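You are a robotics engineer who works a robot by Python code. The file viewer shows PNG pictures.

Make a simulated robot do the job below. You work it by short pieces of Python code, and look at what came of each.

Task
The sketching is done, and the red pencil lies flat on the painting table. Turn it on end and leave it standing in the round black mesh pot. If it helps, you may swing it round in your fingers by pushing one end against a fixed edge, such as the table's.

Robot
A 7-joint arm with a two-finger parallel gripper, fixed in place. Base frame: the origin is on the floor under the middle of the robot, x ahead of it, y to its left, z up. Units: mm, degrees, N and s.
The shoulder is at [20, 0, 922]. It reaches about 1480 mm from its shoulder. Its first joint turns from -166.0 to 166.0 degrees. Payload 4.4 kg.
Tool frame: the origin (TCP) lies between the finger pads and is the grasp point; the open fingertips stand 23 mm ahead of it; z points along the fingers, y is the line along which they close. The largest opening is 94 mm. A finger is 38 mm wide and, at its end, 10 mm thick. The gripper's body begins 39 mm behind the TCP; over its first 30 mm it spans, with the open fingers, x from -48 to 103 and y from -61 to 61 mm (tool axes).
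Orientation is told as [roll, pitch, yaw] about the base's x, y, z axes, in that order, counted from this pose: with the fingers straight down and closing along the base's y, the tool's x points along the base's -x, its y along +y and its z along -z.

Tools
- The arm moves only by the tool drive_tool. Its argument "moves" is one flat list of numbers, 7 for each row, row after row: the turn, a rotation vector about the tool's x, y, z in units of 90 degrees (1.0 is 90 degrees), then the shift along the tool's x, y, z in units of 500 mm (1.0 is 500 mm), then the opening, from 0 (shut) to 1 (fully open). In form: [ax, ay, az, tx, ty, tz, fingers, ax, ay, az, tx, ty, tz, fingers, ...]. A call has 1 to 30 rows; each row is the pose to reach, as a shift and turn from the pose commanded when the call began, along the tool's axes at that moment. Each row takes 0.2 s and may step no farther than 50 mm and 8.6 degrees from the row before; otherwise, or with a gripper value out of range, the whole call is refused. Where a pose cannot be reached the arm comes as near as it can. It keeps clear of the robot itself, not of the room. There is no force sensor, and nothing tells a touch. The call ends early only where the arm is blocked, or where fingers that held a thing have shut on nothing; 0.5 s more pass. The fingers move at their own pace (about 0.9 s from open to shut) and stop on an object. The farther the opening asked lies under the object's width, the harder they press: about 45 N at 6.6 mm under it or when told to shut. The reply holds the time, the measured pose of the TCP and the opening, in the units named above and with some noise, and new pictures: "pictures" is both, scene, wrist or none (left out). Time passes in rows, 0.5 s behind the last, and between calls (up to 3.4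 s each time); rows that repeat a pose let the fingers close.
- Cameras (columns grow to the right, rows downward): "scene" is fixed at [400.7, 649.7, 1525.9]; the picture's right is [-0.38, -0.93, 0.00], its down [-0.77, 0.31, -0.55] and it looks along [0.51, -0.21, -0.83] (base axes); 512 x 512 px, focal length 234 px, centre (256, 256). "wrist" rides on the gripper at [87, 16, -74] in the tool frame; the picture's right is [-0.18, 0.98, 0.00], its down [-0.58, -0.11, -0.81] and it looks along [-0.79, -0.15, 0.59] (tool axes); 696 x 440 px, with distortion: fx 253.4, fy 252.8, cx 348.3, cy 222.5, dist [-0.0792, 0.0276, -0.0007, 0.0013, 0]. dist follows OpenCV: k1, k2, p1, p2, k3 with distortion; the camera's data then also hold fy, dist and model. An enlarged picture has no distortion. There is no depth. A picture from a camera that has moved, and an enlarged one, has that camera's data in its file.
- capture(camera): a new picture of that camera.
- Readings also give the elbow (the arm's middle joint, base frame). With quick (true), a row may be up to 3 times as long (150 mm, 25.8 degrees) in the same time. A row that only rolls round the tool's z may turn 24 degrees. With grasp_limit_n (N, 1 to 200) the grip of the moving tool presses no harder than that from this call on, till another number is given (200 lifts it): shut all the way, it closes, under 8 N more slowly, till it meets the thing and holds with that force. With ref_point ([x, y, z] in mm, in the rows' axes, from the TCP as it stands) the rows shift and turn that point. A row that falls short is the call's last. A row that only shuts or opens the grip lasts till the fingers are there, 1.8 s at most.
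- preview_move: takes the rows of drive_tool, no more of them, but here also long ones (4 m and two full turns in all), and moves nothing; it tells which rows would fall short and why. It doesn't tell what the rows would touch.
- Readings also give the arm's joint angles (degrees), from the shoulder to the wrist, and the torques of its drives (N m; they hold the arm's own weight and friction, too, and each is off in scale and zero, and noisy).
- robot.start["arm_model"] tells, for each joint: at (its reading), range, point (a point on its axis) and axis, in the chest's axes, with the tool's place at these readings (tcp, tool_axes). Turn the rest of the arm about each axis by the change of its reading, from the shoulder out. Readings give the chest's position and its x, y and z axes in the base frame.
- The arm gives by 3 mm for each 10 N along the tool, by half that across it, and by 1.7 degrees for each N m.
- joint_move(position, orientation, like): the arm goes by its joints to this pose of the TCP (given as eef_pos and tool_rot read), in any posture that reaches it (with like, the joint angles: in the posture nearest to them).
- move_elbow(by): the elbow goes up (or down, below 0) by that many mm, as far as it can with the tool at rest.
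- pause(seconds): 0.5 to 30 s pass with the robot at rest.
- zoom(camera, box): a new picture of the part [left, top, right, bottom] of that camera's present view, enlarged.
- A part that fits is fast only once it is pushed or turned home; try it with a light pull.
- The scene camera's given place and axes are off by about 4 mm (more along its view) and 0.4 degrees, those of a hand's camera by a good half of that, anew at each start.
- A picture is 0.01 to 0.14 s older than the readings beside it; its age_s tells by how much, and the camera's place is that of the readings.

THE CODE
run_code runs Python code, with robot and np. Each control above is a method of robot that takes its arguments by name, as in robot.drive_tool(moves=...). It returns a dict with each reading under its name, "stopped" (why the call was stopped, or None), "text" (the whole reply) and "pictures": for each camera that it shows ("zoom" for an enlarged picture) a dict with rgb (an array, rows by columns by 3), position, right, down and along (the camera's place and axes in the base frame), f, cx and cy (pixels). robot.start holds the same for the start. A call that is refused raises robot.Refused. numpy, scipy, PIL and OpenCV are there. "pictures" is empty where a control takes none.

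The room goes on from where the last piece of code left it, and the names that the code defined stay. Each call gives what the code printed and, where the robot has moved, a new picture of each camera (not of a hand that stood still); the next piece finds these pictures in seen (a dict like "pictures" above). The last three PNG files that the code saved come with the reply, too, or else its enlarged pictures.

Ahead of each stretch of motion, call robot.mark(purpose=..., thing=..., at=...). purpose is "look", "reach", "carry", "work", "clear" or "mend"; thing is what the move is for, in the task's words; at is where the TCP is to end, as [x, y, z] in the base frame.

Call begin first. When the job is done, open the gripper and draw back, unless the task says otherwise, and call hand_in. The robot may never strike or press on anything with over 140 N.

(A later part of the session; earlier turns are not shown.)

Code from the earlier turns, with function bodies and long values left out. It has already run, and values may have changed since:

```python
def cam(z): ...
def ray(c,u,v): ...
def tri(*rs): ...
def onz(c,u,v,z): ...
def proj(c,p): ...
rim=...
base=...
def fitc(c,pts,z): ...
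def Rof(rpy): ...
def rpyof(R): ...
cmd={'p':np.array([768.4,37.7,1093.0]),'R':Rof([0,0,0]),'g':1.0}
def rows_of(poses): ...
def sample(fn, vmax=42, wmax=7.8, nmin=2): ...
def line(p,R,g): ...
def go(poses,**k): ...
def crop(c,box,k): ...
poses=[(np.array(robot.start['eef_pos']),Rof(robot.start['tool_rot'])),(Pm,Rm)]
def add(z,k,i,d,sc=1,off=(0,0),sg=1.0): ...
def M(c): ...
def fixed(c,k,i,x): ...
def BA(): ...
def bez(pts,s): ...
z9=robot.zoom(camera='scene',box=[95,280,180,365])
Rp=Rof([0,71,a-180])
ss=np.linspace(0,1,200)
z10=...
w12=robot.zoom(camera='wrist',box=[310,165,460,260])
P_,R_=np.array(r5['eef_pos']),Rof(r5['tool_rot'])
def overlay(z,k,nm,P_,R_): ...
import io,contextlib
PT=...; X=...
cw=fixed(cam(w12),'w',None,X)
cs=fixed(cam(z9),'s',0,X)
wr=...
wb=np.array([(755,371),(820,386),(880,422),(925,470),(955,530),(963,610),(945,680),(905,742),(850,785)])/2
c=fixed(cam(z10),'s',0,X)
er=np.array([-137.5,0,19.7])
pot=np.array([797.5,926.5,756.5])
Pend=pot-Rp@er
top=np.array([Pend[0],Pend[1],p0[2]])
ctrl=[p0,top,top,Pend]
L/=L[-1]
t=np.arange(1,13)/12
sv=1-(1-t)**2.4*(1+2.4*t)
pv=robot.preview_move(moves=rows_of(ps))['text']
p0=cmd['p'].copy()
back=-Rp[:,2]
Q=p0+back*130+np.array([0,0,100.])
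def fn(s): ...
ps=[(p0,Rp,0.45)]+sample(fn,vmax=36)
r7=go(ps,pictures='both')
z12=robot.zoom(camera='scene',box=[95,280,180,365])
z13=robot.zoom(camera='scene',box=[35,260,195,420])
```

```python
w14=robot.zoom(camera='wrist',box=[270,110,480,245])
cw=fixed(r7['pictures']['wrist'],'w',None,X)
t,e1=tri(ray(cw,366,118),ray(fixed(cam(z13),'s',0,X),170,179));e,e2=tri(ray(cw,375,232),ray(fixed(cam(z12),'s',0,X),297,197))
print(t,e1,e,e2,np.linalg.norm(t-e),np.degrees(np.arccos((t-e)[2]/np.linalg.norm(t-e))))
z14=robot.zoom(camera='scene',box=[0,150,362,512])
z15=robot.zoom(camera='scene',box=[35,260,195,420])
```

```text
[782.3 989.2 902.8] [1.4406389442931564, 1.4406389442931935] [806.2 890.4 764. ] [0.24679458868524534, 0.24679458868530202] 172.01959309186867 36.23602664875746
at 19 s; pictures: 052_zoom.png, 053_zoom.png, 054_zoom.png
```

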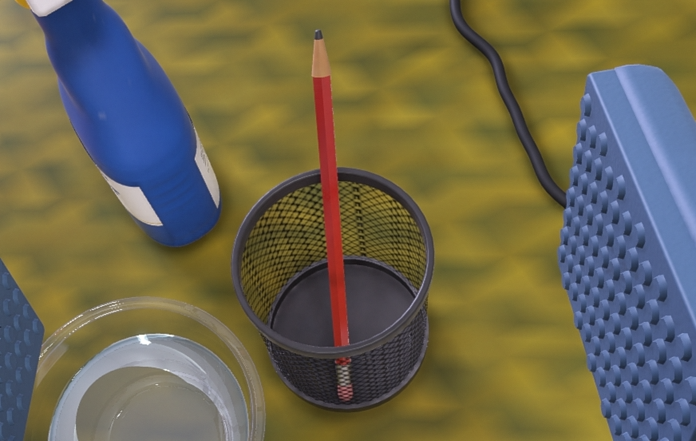

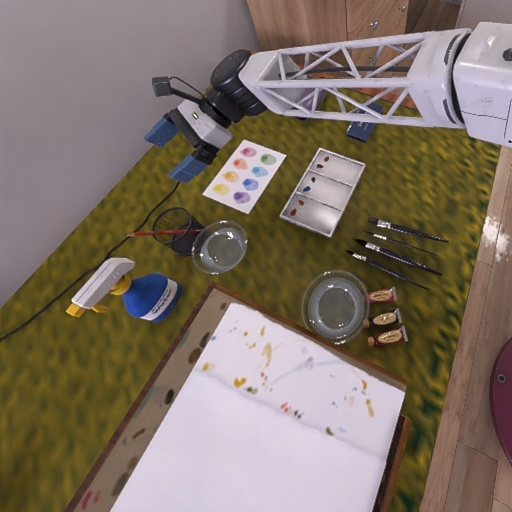

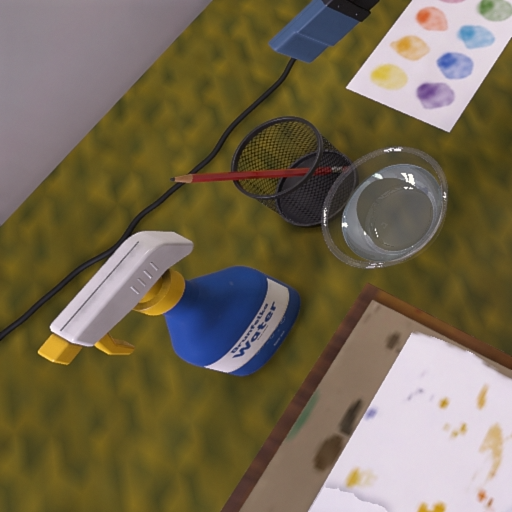

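Request:
hand_in()

```text
Handed in.
```

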